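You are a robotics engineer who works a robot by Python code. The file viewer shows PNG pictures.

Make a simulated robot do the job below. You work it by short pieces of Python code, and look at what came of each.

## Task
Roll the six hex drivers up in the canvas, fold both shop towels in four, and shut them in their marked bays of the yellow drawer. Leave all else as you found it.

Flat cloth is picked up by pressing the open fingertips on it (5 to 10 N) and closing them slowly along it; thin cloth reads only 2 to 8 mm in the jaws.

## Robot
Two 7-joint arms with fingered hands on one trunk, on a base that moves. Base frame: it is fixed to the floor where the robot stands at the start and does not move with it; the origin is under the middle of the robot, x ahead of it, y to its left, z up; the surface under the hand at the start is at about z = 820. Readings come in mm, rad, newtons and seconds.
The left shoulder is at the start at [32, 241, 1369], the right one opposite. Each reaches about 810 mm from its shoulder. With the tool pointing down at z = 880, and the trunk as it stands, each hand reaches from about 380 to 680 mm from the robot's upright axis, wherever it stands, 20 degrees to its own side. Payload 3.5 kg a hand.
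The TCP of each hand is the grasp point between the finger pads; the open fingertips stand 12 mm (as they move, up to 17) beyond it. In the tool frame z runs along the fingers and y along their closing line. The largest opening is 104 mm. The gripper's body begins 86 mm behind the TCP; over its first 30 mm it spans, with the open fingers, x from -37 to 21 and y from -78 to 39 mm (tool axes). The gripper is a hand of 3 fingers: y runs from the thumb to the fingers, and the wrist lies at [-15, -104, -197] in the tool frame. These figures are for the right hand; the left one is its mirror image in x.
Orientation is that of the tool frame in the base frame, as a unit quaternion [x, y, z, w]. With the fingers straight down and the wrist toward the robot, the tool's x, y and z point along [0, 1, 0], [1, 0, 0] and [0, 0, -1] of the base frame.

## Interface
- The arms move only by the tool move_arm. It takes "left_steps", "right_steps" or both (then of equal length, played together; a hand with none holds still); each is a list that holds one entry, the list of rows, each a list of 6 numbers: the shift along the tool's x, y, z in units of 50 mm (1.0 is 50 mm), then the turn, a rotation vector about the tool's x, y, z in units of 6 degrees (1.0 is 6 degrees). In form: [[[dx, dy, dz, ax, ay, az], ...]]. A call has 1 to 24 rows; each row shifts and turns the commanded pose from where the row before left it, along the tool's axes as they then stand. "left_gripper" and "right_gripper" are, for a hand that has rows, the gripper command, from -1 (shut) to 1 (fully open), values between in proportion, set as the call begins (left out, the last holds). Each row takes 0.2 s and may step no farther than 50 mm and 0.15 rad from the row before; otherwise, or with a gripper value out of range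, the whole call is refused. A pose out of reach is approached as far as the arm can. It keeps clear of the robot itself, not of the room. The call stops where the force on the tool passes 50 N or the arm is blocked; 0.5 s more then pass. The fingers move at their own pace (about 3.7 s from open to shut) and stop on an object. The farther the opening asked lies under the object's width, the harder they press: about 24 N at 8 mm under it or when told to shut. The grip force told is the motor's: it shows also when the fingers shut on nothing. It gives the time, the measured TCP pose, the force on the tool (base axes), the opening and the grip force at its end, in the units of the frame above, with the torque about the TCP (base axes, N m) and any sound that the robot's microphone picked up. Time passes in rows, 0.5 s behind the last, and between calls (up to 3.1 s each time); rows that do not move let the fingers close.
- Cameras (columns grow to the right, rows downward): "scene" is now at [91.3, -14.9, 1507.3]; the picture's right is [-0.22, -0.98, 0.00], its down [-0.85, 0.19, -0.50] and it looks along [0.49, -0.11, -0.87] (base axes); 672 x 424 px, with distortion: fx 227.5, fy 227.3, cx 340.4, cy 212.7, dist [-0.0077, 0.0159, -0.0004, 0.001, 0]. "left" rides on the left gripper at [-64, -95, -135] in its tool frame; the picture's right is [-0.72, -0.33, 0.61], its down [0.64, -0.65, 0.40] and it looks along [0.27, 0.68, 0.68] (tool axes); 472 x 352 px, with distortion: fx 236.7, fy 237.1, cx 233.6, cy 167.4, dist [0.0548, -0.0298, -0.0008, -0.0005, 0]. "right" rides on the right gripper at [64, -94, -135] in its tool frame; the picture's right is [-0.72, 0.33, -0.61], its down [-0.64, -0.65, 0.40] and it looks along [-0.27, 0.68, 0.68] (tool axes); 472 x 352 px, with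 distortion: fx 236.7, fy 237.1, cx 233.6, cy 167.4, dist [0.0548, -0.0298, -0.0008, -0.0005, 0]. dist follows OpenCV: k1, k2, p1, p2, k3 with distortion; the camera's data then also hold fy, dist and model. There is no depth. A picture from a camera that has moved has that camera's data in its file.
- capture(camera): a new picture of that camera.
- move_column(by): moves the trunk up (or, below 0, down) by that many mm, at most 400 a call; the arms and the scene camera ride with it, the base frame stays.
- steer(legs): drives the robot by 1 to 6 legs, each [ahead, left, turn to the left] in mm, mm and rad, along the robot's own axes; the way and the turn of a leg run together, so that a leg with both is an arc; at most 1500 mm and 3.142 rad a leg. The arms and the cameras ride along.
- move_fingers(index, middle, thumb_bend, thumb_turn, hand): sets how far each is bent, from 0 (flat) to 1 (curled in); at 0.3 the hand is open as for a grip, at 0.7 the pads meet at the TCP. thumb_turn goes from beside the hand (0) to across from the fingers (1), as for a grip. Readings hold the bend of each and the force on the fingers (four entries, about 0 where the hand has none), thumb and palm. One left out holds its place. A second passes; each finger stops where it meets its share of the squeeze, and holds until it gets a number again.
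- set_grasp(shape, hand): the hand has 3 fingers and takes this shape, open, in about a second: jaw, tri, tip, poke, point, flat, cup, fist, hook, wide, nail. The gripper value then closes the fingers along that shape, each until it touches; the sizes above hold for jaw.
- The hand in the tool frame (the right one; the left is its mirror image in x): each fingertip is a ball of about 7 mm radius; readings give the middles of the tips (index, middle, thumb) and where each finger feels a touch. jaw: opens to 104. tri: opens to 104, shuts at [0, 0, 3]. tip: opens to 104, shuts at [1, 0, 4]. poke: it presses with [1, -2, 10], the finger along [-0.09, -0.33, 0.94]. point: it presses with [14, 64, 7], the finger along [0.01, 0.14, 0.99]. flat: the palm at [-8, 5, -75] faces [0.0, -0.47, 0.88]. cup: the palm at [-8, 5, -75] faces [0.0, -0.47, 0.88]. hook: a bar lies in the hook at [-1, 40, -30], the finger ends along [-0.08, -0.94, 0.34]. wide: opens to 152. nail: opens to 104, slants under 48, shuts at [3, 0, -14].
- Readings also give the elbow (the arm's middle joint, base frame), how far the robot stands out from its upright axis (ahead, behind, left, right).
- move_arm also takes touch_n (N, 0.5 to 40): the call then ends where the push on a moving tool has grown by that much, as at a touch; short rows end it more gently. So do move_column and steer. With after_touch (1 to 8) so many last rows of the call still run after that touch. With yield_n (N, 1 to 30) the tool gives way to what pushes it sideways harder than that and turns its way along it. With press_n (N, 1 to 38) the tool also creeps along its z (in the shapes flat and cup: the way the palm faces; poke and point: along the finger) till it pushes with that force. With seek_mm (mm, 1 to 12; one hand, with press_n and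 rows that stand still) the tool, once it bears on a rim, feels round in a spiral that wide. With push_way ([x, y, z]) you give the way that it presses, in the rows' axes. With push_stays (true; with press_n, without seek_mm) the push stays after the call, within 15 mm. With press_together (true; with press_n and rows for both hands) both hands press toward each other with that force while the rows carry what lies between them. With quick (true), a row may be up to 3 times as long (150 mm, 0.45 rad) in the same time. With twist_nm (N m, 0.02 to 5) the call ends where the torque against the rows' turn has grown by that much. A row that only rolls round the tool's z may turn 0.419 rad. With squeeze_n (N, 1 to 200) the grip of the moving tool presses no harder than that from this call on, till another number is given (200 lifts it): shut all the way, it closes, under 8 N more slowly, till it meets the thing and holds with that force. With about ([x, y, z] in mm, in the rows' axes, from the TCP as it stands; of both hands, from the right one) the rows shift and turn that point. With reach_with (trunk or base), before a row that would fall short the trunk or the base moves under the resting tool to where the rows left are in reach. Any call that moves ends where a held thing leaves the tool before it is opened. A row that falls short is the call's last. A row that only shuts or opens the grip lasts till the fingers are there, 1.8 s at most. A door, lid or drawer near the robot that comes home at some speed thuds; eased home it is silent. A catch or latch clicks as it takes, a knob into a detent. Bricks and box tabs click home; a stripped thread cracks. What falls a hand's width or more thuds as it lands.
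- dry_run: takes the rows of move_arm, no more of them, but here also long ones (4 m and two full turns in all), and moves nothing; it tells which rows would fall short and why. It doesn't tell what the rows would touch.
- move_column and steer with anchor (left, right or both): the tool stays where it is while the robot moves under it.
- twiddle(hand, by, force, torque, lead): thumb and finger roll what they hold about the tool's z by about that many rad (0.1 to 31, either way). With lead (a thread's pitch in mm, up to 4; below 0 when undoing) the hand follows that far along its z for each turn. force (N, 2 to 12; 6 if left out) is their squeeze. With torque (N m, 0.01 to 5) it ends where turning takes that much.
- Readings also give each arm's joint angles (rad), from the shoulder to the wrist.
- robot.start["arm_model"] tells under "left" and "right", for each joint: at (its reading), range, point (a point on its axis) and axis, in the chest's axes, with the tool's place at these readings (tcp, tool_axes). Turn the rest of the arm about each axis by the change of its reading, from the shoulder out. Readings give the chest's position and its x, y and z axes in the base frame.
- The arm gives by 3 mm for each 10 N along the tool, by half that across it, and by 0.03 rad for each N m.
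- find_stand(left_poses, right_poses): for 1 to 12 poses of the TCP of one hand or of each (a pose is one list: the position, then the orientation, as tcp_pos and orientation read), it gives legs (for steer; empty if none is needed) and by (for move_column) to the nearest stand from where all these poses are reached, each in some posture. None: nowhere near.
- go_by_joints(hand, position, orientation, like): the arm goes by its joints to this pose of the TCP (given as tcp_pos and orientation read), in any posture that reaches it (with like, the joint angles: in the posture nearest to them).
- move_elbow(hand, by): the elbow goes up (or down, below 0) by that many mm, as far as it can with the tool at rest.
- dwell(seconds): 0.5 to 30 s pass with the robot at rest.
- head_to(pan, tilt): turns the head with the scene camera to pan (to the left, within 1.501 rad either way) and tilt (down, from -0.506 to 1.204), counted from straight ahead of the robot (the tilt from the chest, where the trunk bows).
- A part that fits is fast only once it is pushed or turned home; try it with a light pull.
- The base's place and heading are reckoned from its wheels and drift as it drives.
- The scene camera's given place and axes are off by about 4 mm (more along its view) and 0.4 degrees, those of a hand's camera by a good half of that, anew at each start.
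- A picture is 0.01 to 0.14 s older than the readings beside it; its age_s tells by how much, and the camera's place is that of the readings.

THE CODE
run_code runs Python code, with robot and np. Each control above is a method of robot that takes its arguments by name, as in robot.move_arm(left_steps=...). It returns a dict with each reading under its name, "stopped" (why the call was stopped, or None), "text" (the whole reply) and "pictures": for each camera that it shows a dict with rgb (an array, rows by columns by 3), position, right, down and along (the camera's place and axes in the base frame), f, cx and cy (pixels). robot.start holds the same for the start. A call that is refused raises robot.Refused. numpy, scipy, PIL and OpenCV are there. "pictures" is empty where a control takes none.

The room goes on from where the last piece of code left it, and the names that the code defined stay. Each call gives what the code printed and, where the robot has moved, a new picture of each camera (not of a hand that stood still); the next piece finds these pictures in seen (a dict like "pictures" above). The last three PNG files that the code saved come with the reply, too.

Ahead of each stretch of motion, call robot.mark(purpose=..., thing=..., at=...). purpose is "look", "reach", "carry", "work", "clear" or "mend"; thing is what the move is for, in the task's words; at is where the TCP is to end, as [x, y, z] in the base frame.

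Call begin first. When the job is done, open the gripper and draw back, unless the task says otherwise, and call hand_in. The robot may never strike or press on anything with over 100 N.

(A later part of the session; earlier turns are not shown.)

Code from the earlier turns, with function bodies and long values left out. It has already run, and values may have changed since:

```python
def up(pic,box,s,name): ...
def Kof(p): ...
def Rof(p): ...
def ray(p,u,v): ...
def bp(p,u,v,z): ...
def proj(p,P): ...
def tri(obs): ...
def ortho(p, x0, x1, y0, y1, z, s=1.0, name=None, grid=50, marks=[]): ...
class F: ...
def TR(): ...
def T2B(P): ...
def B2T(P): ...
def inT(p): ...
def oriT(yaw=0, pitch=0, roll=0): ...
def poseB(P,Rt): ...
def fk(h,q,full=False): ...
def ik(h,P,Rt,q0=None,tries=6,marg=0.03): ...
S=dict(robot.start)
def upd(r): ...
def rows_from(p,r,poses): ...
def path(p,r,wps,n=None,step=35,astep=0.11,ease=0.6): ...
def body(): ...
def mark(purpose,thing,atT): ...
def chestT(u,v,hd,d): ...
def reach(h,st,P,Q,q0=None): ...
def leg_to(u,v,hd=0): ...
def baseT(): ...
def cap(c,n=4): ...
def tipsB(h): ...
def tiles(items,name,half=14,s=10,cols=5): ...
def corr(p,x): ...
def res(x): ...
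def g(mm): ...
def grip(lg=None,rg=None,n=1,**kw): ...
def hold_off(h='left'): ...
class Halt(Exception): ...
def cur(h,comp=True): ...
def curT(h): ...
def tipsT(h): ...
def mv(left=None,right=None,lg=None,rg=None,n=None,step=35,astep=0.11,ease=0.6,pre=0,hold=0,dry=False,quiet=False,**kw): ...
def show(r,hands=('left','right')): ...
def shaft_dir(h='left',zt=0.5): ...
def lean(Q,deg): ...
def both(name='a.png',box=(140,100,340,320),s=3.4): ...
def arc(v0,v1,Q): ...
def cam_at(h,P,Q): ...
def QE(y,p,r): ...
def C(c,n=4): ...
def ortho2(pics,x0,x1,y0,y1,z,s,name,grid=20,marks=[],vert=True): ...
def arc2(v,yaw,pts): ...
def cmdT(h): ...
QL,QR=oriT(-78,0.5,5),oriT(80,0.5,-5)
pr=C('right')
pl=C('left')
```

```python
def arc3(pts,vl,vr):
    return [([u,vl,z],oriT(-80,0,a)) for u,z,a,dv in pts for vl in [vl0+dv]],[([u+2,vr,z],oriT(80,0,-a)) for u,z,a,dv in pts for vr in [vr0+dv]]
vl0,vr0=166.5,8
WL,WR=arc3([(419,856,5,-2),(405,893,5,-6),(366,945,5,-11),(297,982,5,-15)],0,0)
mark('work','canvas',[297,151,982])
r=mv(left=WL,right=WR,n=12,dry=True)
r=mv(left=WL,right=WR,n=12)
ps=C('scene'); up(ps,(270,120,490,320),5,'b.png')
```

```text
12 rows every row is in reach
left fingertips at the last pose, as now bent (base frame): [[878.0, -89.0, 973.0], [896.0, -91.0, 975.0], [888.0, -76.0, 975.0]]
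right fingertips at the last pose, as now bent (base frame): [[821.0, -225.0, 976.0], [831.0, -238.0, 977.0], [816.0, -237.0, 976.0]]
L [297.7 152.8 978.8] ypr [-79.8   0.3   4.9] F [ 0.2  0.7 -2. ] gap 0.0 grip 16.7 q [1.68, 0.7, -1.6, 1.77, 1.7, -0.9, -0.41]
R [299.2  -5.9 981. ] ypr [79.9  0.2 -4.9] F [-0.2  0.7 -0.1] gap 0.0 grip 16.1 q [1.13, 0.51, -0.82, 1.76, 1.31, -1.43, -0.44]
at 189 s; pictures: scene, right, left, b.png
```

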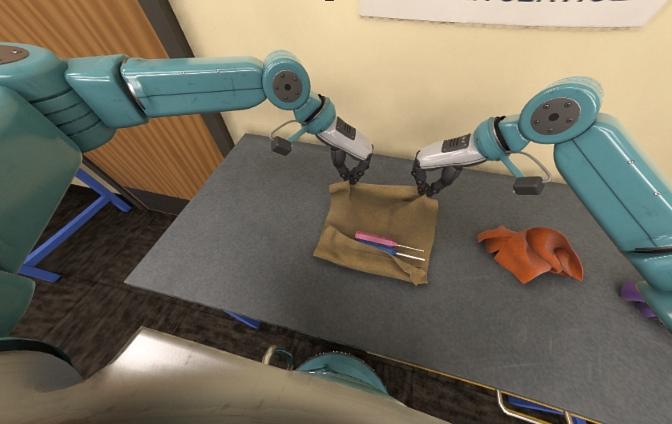

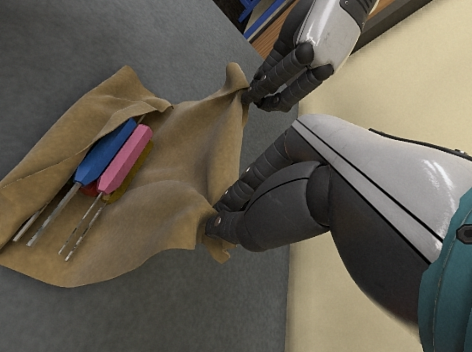

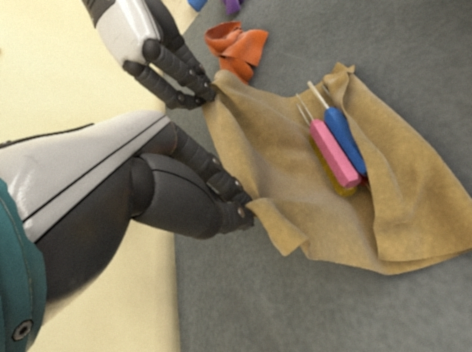

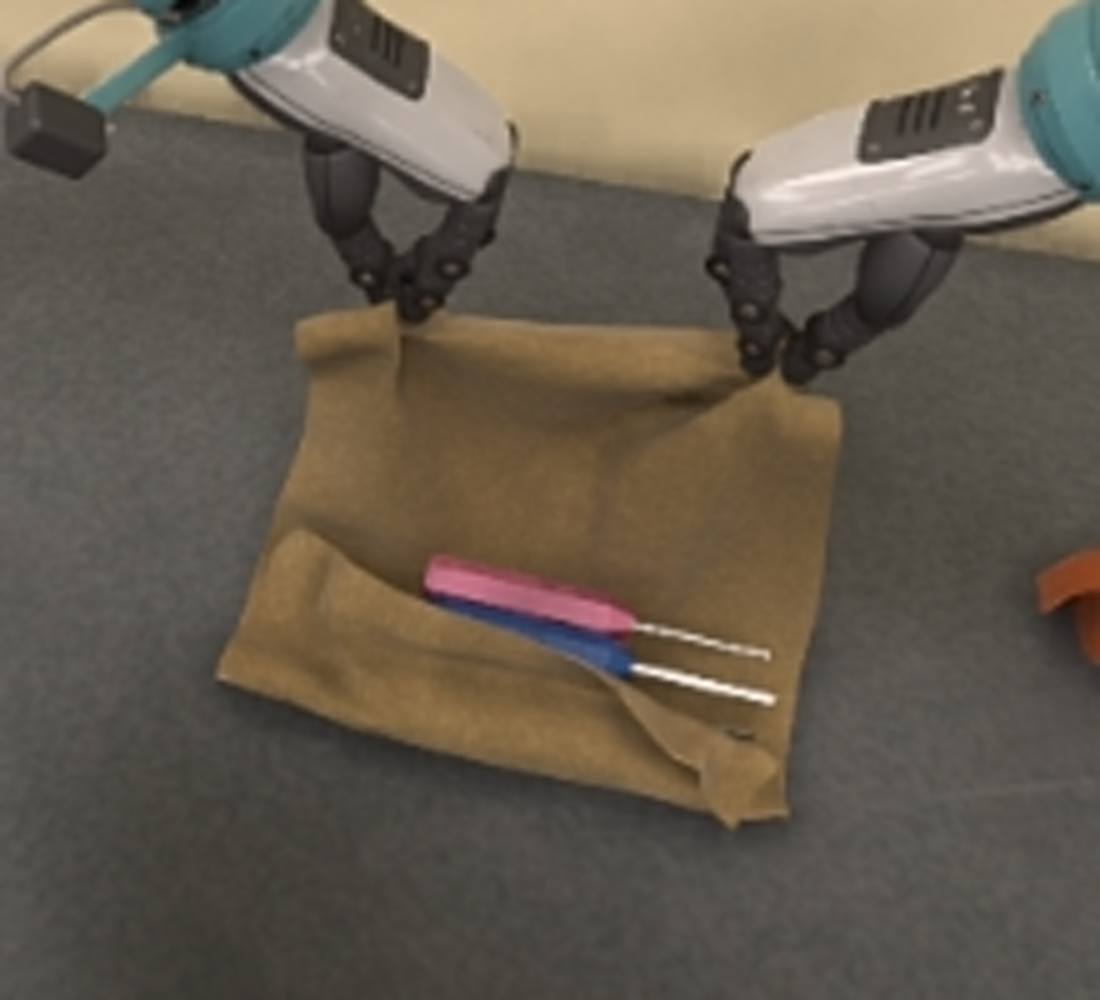

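```python
mark('work','canvas',[137,144,840])
r=upd(robot.steer(legs=[[-68,-4,0]])); show(r); print(baseT())
vl0,vr0=145,-14
WL,WR=arc3([(182,967,10,0),(142,924,20,-1),(129,872,30,-2),(136,842,35,-2)],0,0)
r=mv(left=WL,right=WR,n=12,dry=True)
```

```text
L [230.2 148.5 978.9] ypr [-79.8   0.3   4.8] F [-0.4  0.1 -1.2] gap 0.0 grip 15.7 q [1.68, 0.7, -1.6, 1.77, 1.7, -0.91, -0.41]
R [231.7 -10.4 980.3] ypr [80.   0.4 -4.7] F [-0.1  0.5 -0.2] gap 0.0 grip 15.8 q [1.13, 0.51, -0.82, 1.76, 1.31, -1.43, -0.45]
(array([-266.4,   70.2]), np.float64(0.14929370694001295))
12 rows every row is in reach
left fingertips at the last pose, as now bent (base frame): [[731.0, -32.0, 835.0], [745.0, -27.0, 846.0], [737.0, -21.0, 840.0]]
right fingertips at the last pose, as now bent (base frame): [[673.0, -168.0, 837.0], [680.0, -179.0, 846.0], [667.0, -180.0, 838.0]]
at 191 s; pictures: scene, right, left
```

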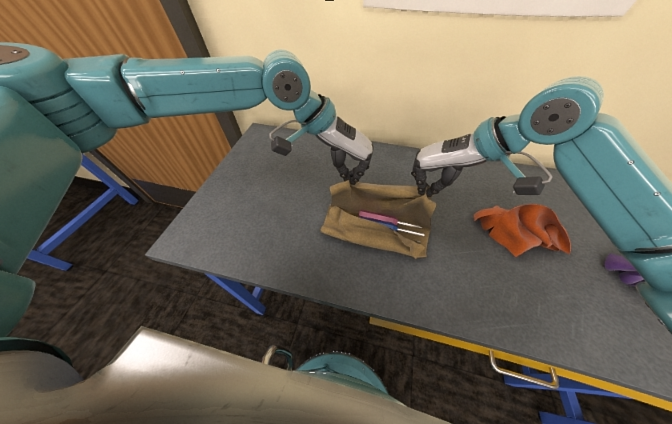

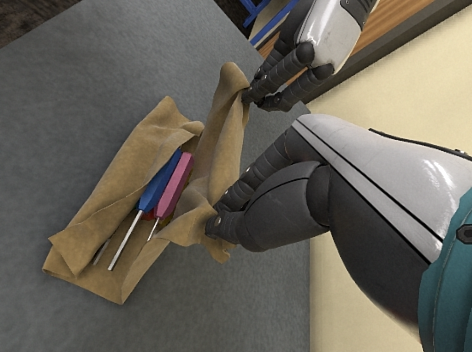

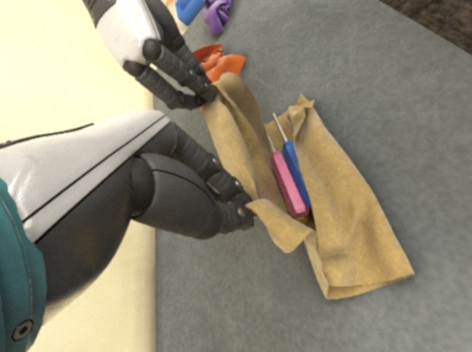

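```python
r=mv(left=WL,right=WR,n=12)
ps=C('scene'); pr=C('right'); pl=C('left'); up(ps,(280,170,480,320),5.5,'b.png'); both('a.png',box=(60,40,330,352),s=2.5)
```

```text
L [136.  143.  841.9] ypr [-80.1   0.2  34.8] F [ 2.7 -0.6 -2.7] gap 0.0 grip 16.2 q [1.2, 0.78, -1.78, 2.28, 0.13, -0.92, 0.32]
R [138.1 -15.3 841.3] ypr [ 80.2   0.2 -35. ] F [0.3 2.1 0.3] gap 0.0 grip 15.5 q [0.54, 0.73, -1.06, 2.28, 0.29, -1.01, -0.29]
at 195 s; pictures: scene, right, left, b.png, a.png
```

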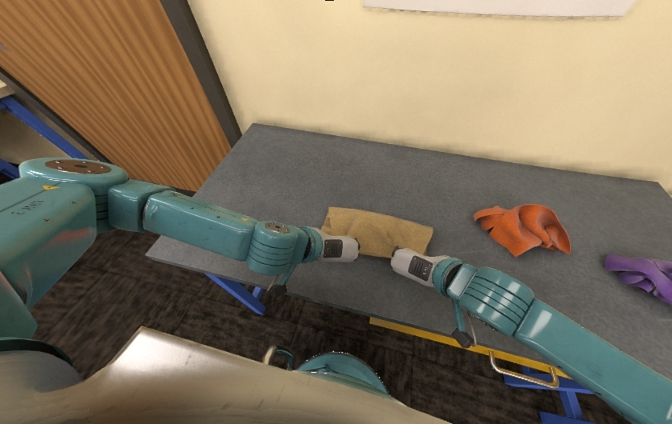

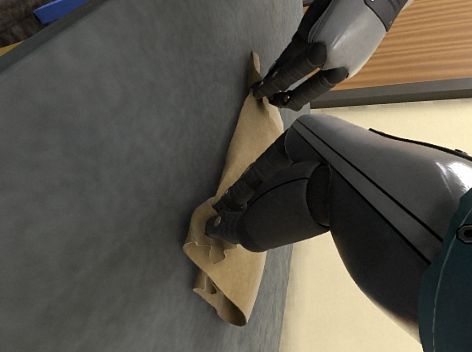

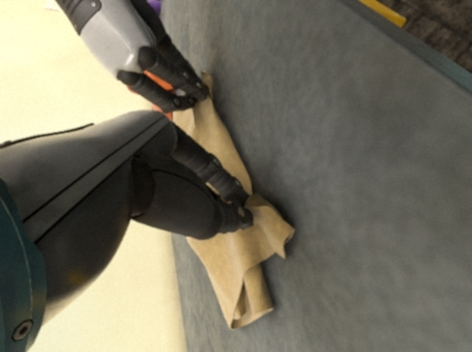

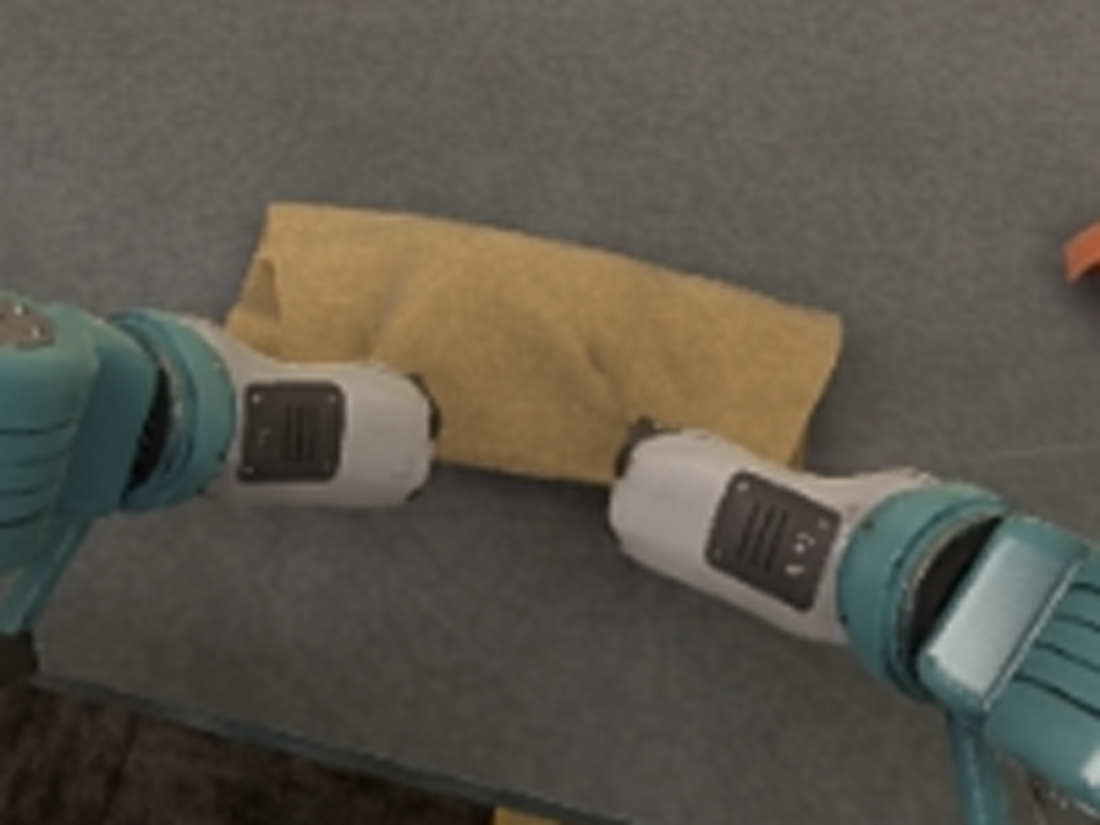

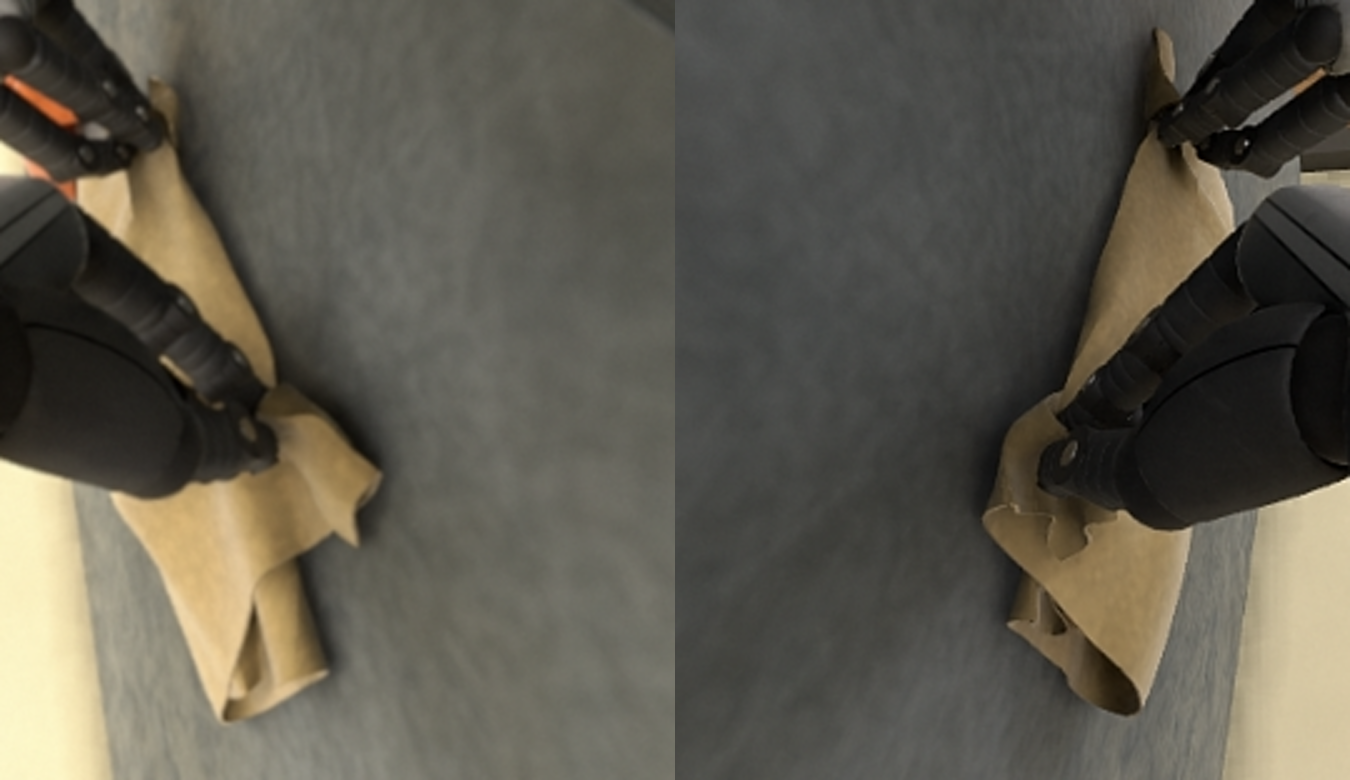

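```python
ortho2([ps],60,320,-110,260,845,3.2,'a.png')
for nm,(p,uv) in dict(Lfront=(pl,(232,328)),Lrear=(pl,(273,308)),Rfront=(pr,(243,325)),Rrear=(pr,(193,290))).items(): print(nm,bp(p,*uv,822))
```

```text
Lfront [277.1 205.2 822. ]
Lrear [173.5 206.7 822. ]
Rfront [318.1 -65.5 822. ]
Rrear [170.9 -64.2 822. ]
at 195 s; pictures: a.png
```

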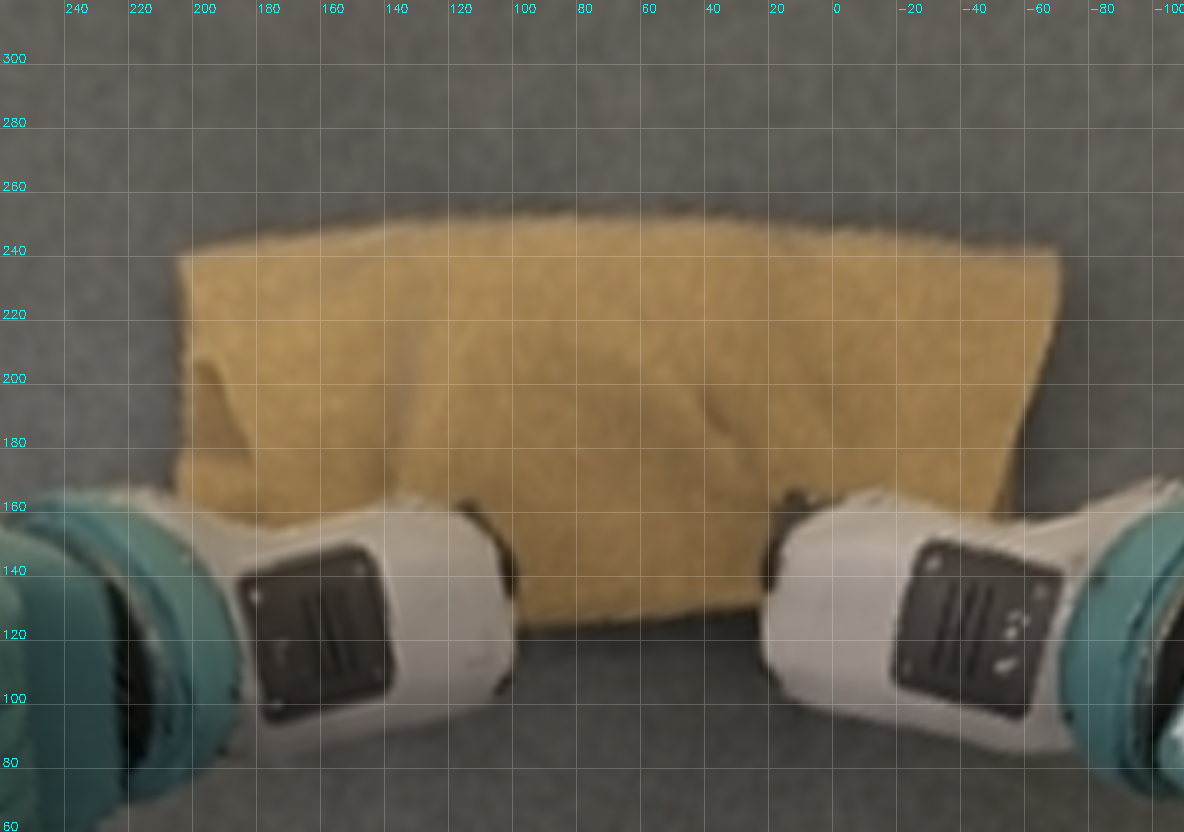

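```python
pL,qL=curT('left'); pR,qR=curT('right')
mark('clear','canvas',[100,190,900])
r=mv(left=[(pL+[-5,14,-1],qL)],right=[(pR+[-5,-14,-1],qR)],lg=g(44),rg=g(44),n=6,ease=0,quiet=True)
r=mv(left=[(pL+[-22,26,22],qL),([130,215,915],oriT(-60,0,8))],right=[(pR+[-22,-26,22],qR),([125,-100,915],oriT(62,0,-8))],step=28)
ps=C('scene'); pr=C('right'); pl=C('left'); both('a.png',box=(30,0,330,330),s=2.3); ortho2([ps],60,320,-110,260,835,3.2,'b.png')
```

```text
L [130.  214.9 913.5] ypr [-60.1  -0.    8. ] F [-0.6  0.1 -1.3] gap 43.9 grip 0.2 q [1.49, 1.06, -1.68, 2.35, 0.93, -0.86, 0.37]
R [ 125.1 -100.   914.3] ypr [61.8 -0.4 -7.7] F [-0.5  0.3 -0.7] gap 44.3 grip 0.0 q [0.67, 1.0, -0.74, 2.36, 1.02, -1.17, -0.03]
at 198 s; pictures: scene, right, left, a.png, b.png
```

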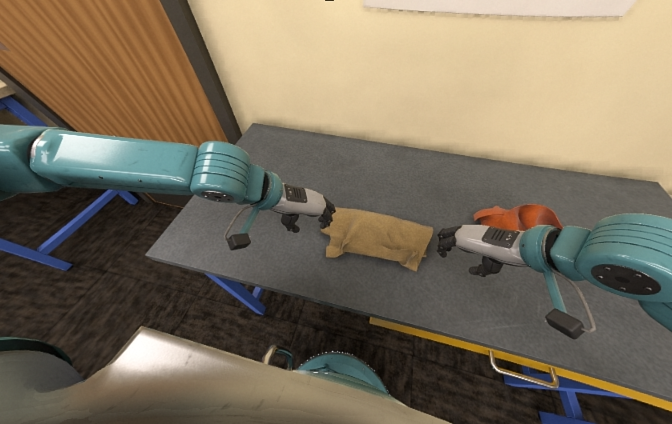

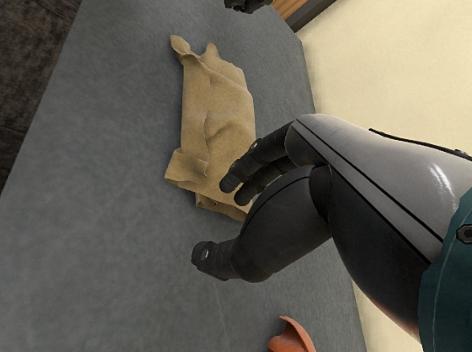

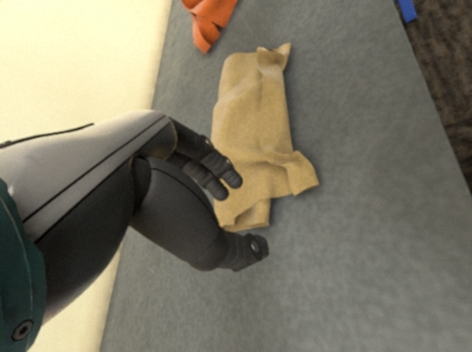

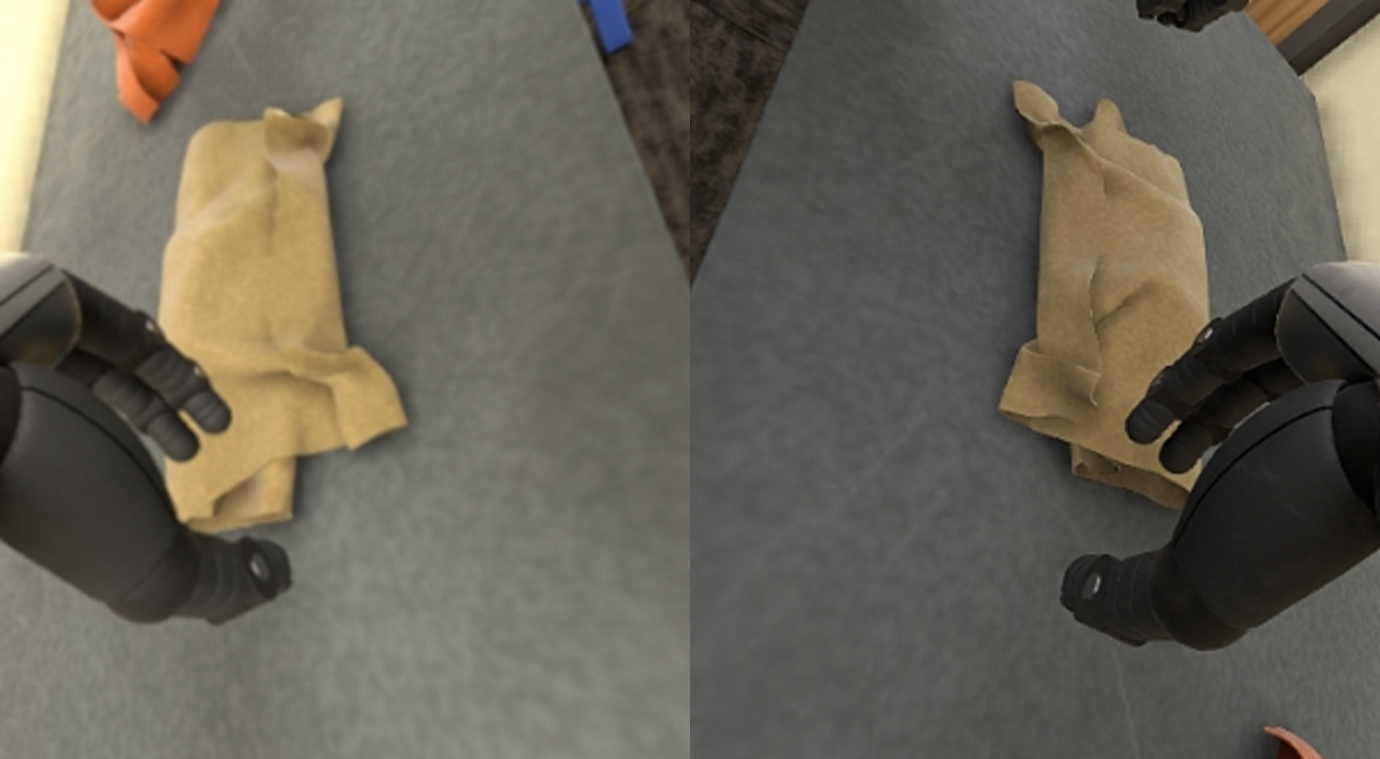

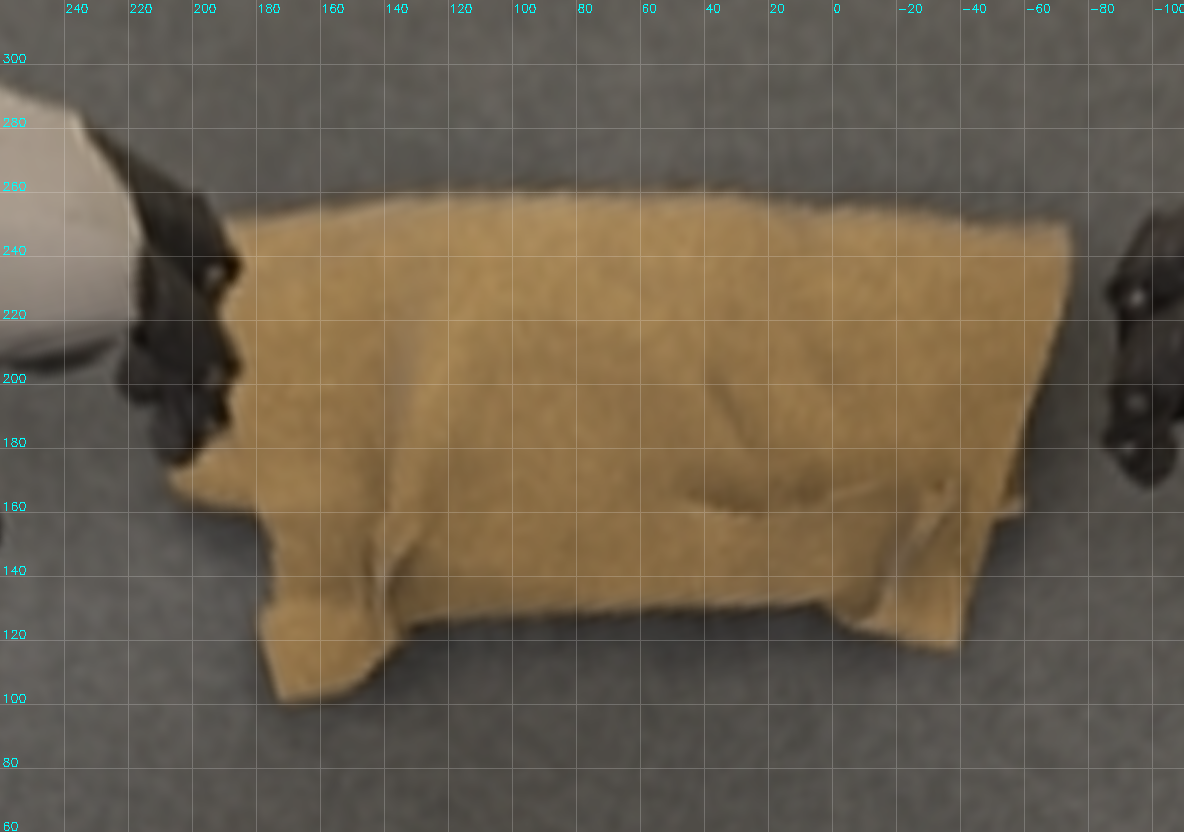

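```python
QR=lean(oriT(98.5,1),10)
mark('work','canvas',[88,65,832])
WR=[([135,45,885],lean(oriT(92,1),6)),([143,65,862],QR),([145,65,838],QR)]
r=mv(right=WR,rg=g(60),dry=True)
r=mv(right=WR,rg=g(60),step=28)
print(tipsT('right'))
pr=C('right'); pl=C('left'); both('a.png',box=(100,60,340,330),s=2.8)
```

```text
8 rows every row is in reach
right fingertips at the last pose, as now bent (base frame): [[710.0, -72.0, 835.0], [726.0, -76.0, 832.0], [700.0, -130.0, 835.0]]
R [144.1  64.9 837.5] ypr [98.6 -0.3  9.8] F [-0.8  0.3  0.8] gap 57.8 grip 0.1 q [0.94, 0.32, -1.03, 1.52, 1.4, -1.36, -0.74]
[[132.8 100.6 834.2]
 [148.5 102.7 831.9]
 [150.   27.5 834.7]]
at 201 s; pictures: scene, right, a.png
```

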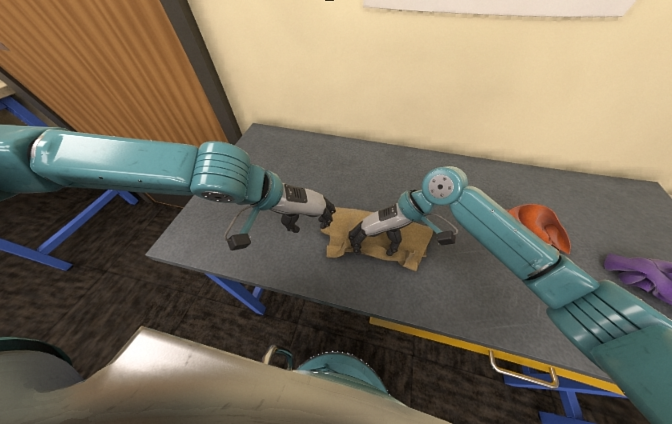

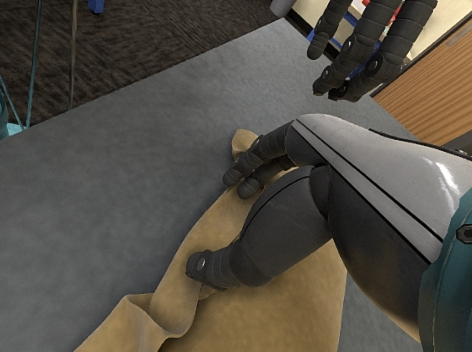

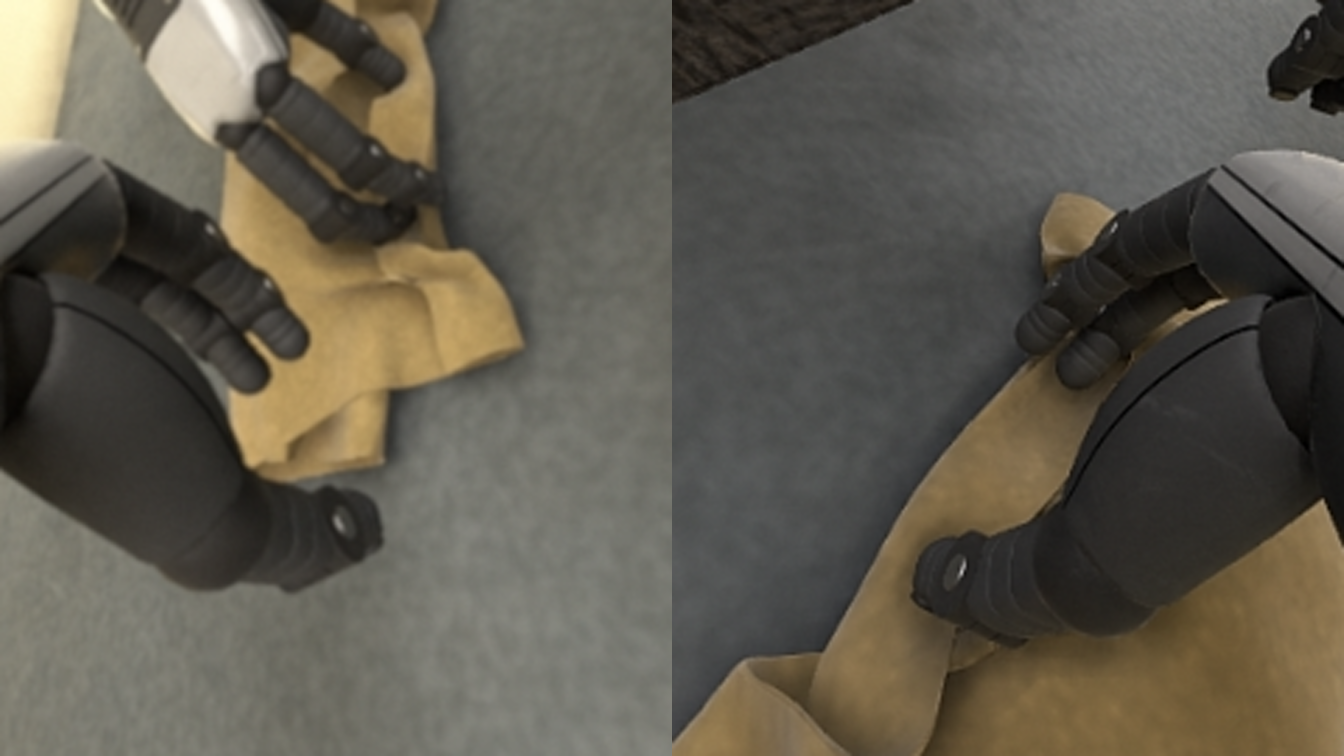

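```python
r=mv(right=[([92,65,835.5],QR)],n=9,pre=3,ease=0.4,press_n=2.5)
pr=C('right'); pl=C('left'); ps=C('scene'); both('a.png',box=(100,40,340,330),s=2.8)
```

```text
R [ 92.   64.7 834.3] ypr [98.5 -0.4  9.7] F [ 0.6 -0.3  0.6] gap 59.0 grip 0.0 q [0.85, 0.39, -1.05, 1.75, 1.33, -1.33, -0.6]
at 204 s; pictures: scene, right, a.png
```

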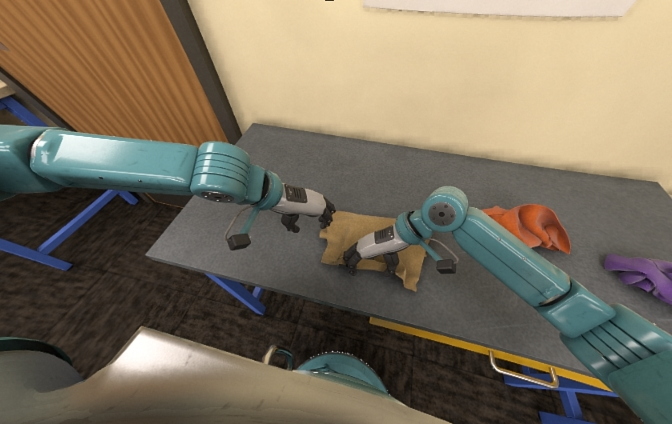

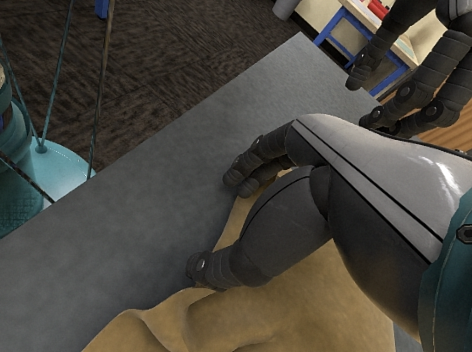

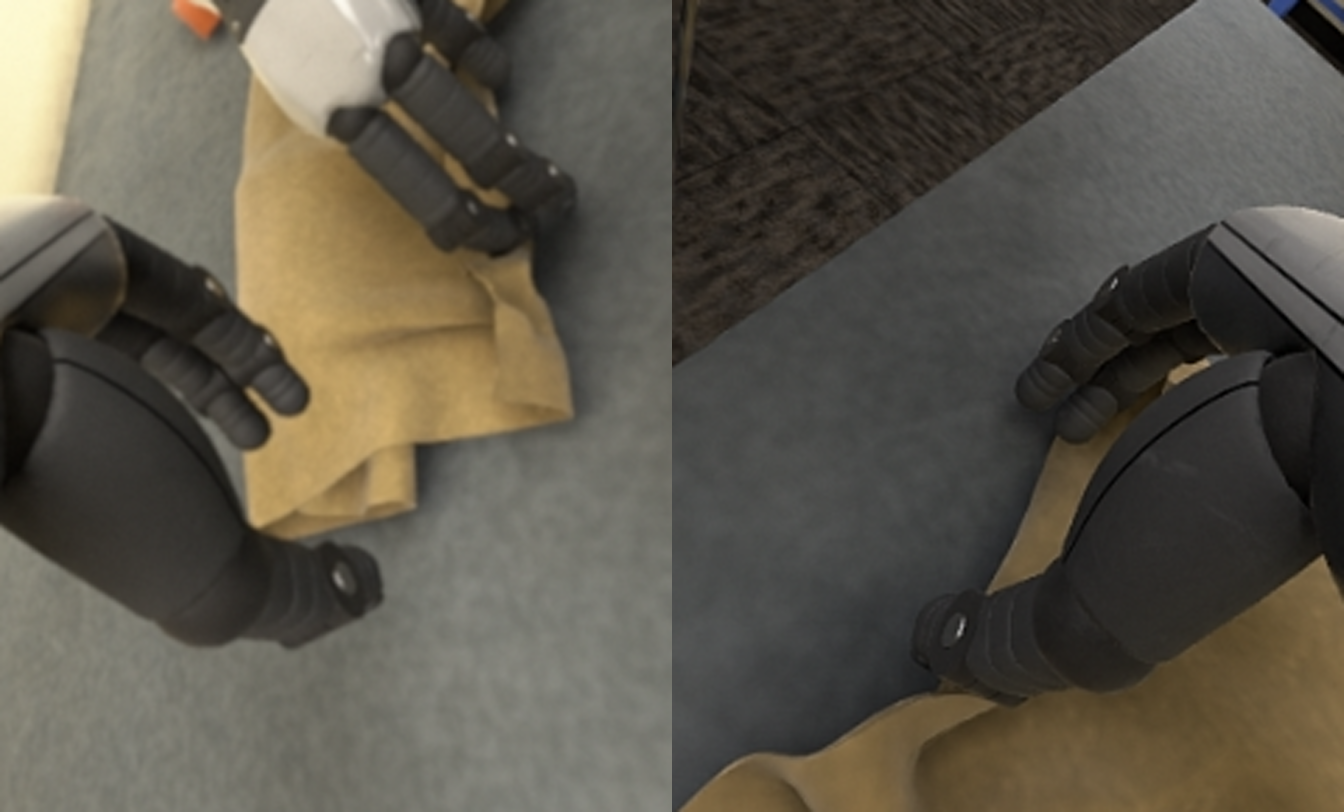

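```python
pR,qR=curT('right')
mark('clear','canvas',[110,-130,915])
r=mv(right=[(pR+[-3,0,32],qR),([110,-130,915],oriT(62))],step=30)
pr=C('right'); pl=C('left'); ps=C('scene'); both('a.png',box=(30,0,330,330),s=2.3); ortho2([ps],40,300,-110,260,830,3.2,'b.png')
```

```text
R [ 110.1 -130.6  914.5] ypr [62.   0.1  0.1] F [ 0.4  0.1 -0.4] gap 59.0 grip 0.1 q [0.61, 1.12, -0.65, 2.3, 1.28, -1.1, -0.16]
at 206 s; pictures: scene, right, a.png, b.png
```

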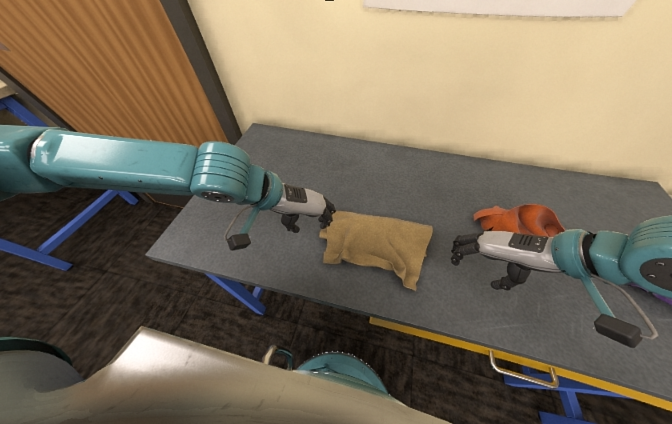

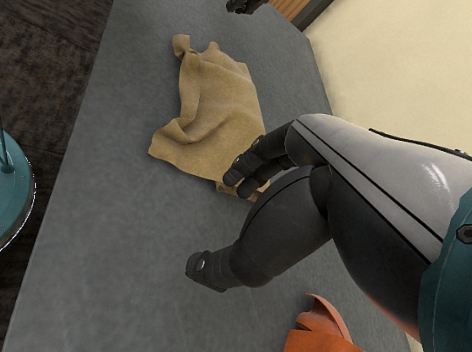

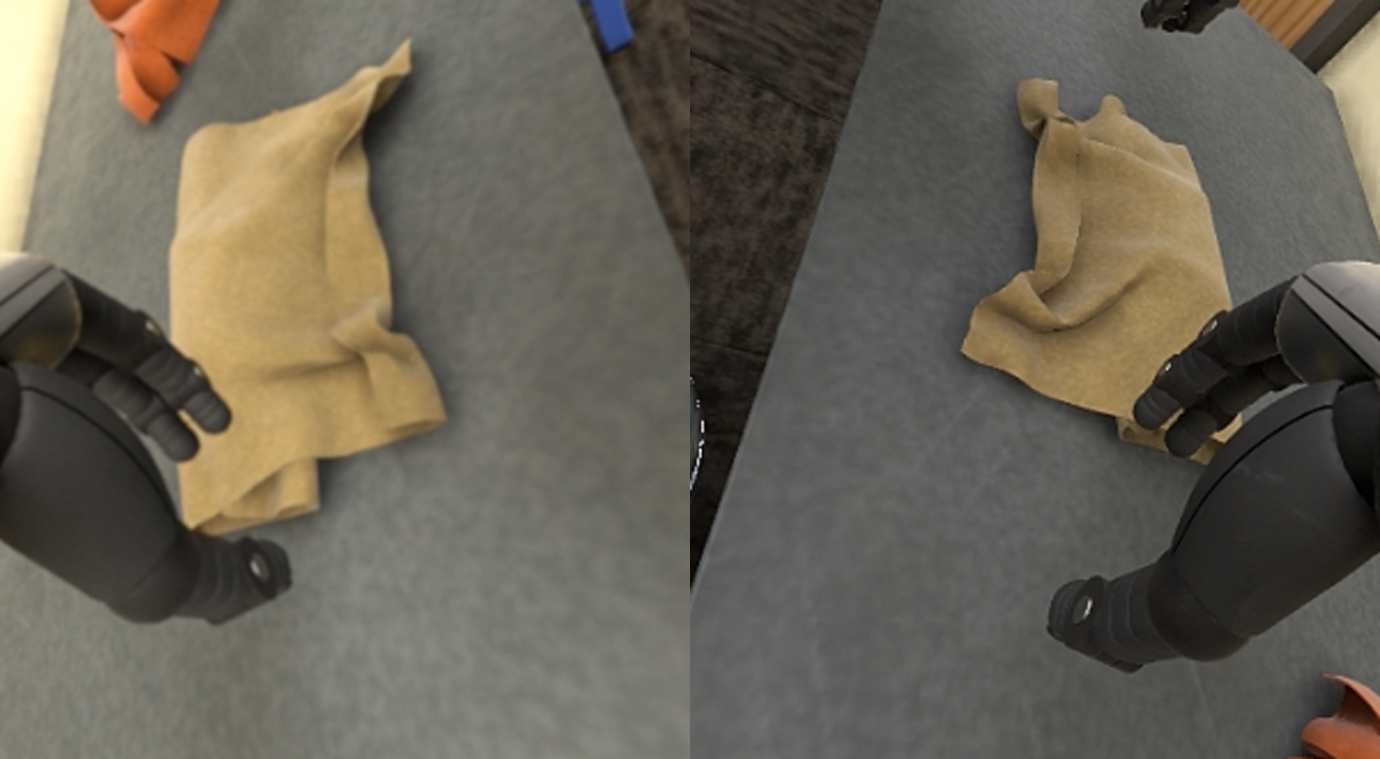

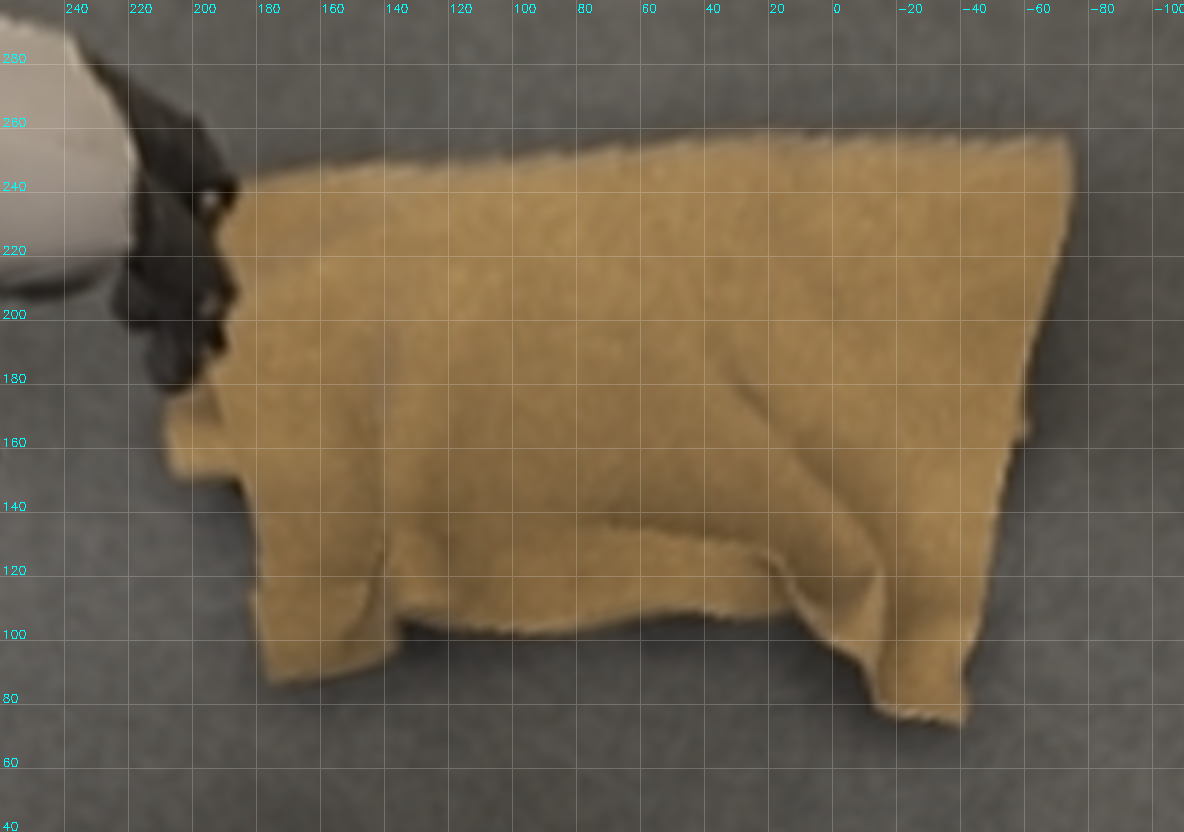

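```python
mark('reach','canvas roll',[202,65,835])
r=upd(robot.set_grasp(shape='wide',hand='left'))
Q=oriT(3.5,-1)
r=mv(left=[([198,90,905],oriT(-3)),([202,66,880],Q),([202,66,862],Q)],lg=-1+2*114/152,step=28)
print(tipsT('left'))
pr=C('right'); pl=C('left'); both('a.png',box=(30,0,330,330),s=2.3); ortho2([pl,pr],100,300,-100,200,831,3,'b.png',marks=tipsT('left'))
```

```text
L [202.4  66.2 863. ] ypr [ 3.7 -1.   0. ] F [ 0.1  0.4 -0.5] gap 114.0 grip 0.1 q [1.25, 0.24, -1.56, 1.84, 0.46, -1.63, 1.62]
[[265.4  64.5 864. ]
 [264.7  80.9 862.3]
 [138.3  63.  862.6]]
at 210 s; pictures: scene, left, a.png, b.png
```

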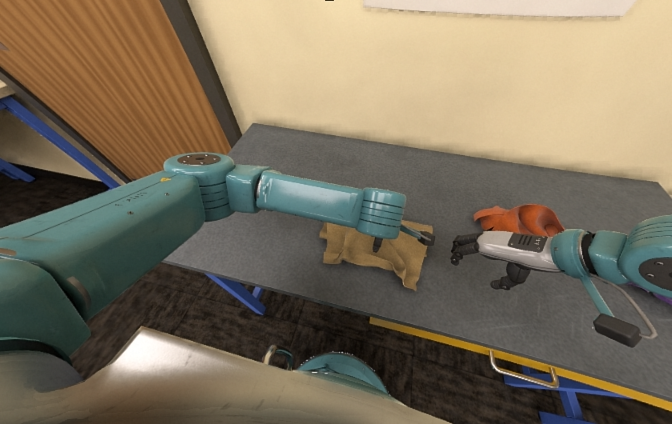

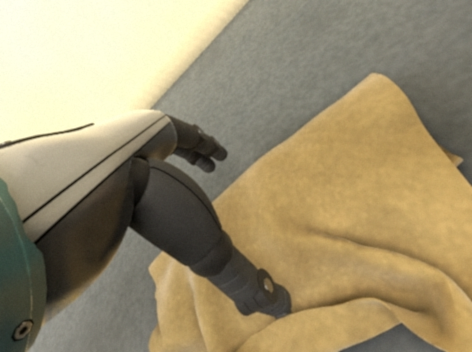

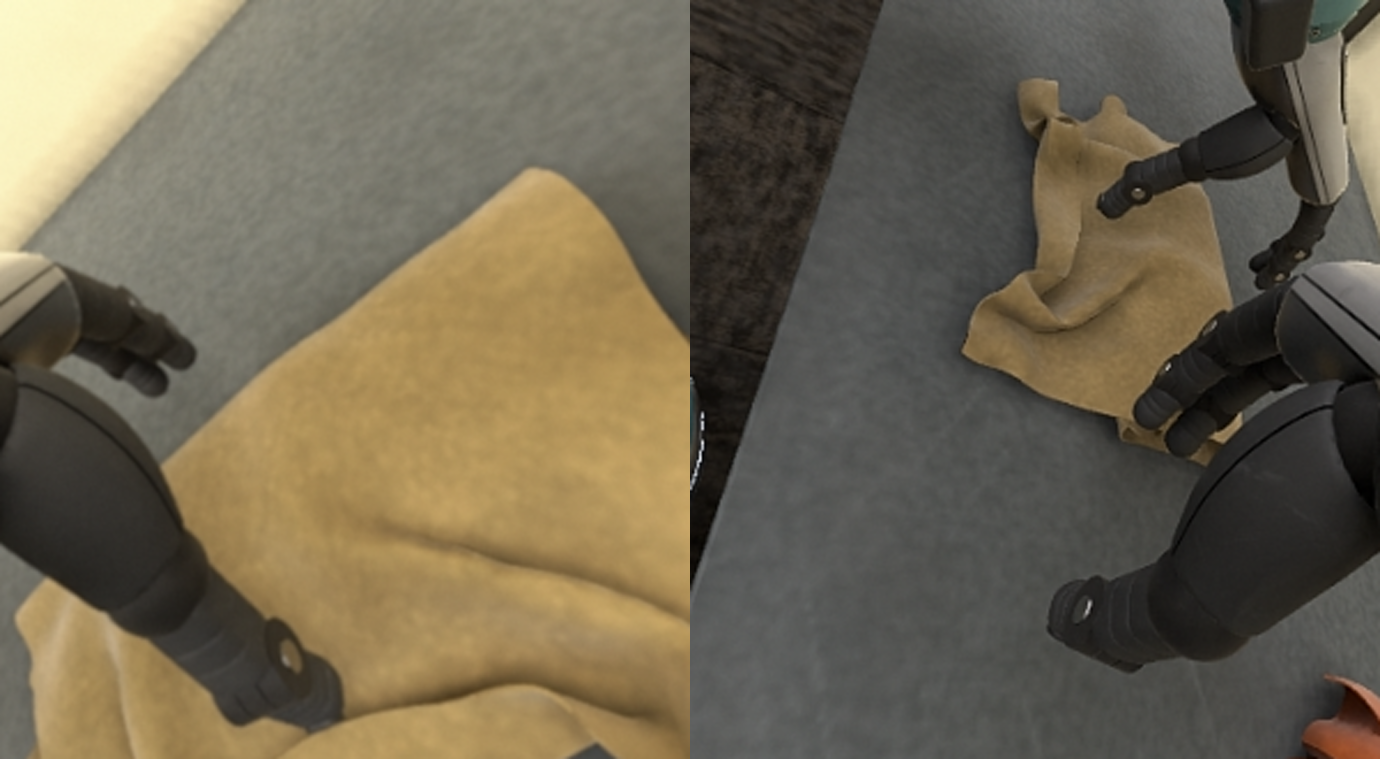

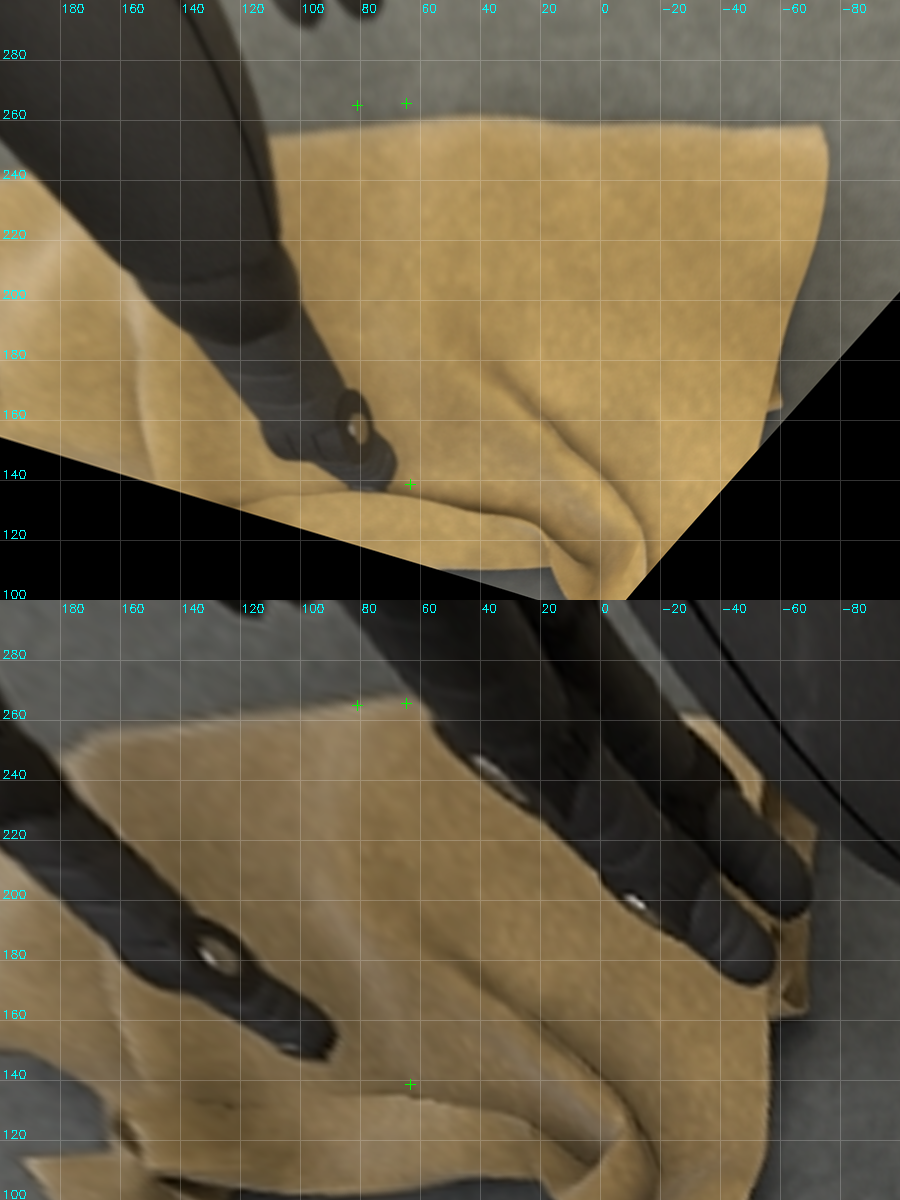

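```python
r=mv(left=[([208,66,835],oriT(3.5,0))],n=3,ease=0.3,lg=-1+2*110/152)
r=mv(left=[([202,66,835.5],oriT(3.5,0))],n=3,hold=6,ease=0,lg=-1,squeeze_n=10)
print(tipsT('left'),S['left_finger forces'],S.get('left_touch'))
pr=C('right'); pl=C('left'); both('a.png',box=(30,0,330,330),s=2.3)
```

```text
L [208.6  65.8 834.9] ypr [ 3.6 -0.4 -0.2] F [-0.   0.3 -0.9] gap 109.8 grip 0.2 q [1.21, 0.24, -1.58, 1.76, 0.42, -1.56, 1.61]
L [202.5  65.8 834.8] ypr [ 3.7  0.1 -0.3] F [ 0.4  0.5 -0.4] gap 82.3 grip 0.2 q [1.21, 0.24, -1.58, 1.78, 0.43, -1.57, 1.62]
[[250.9  62.1 831.8]
 [245.   79.4 830.8]
 [147.3  62.1 832.3]] [0.1, 0.0, 0.1, 0.1, 0.0, 0.0] [[-10.4, 28.7, 12.5], None, None]
at 213 s; pictures: scene, left, a.png
```

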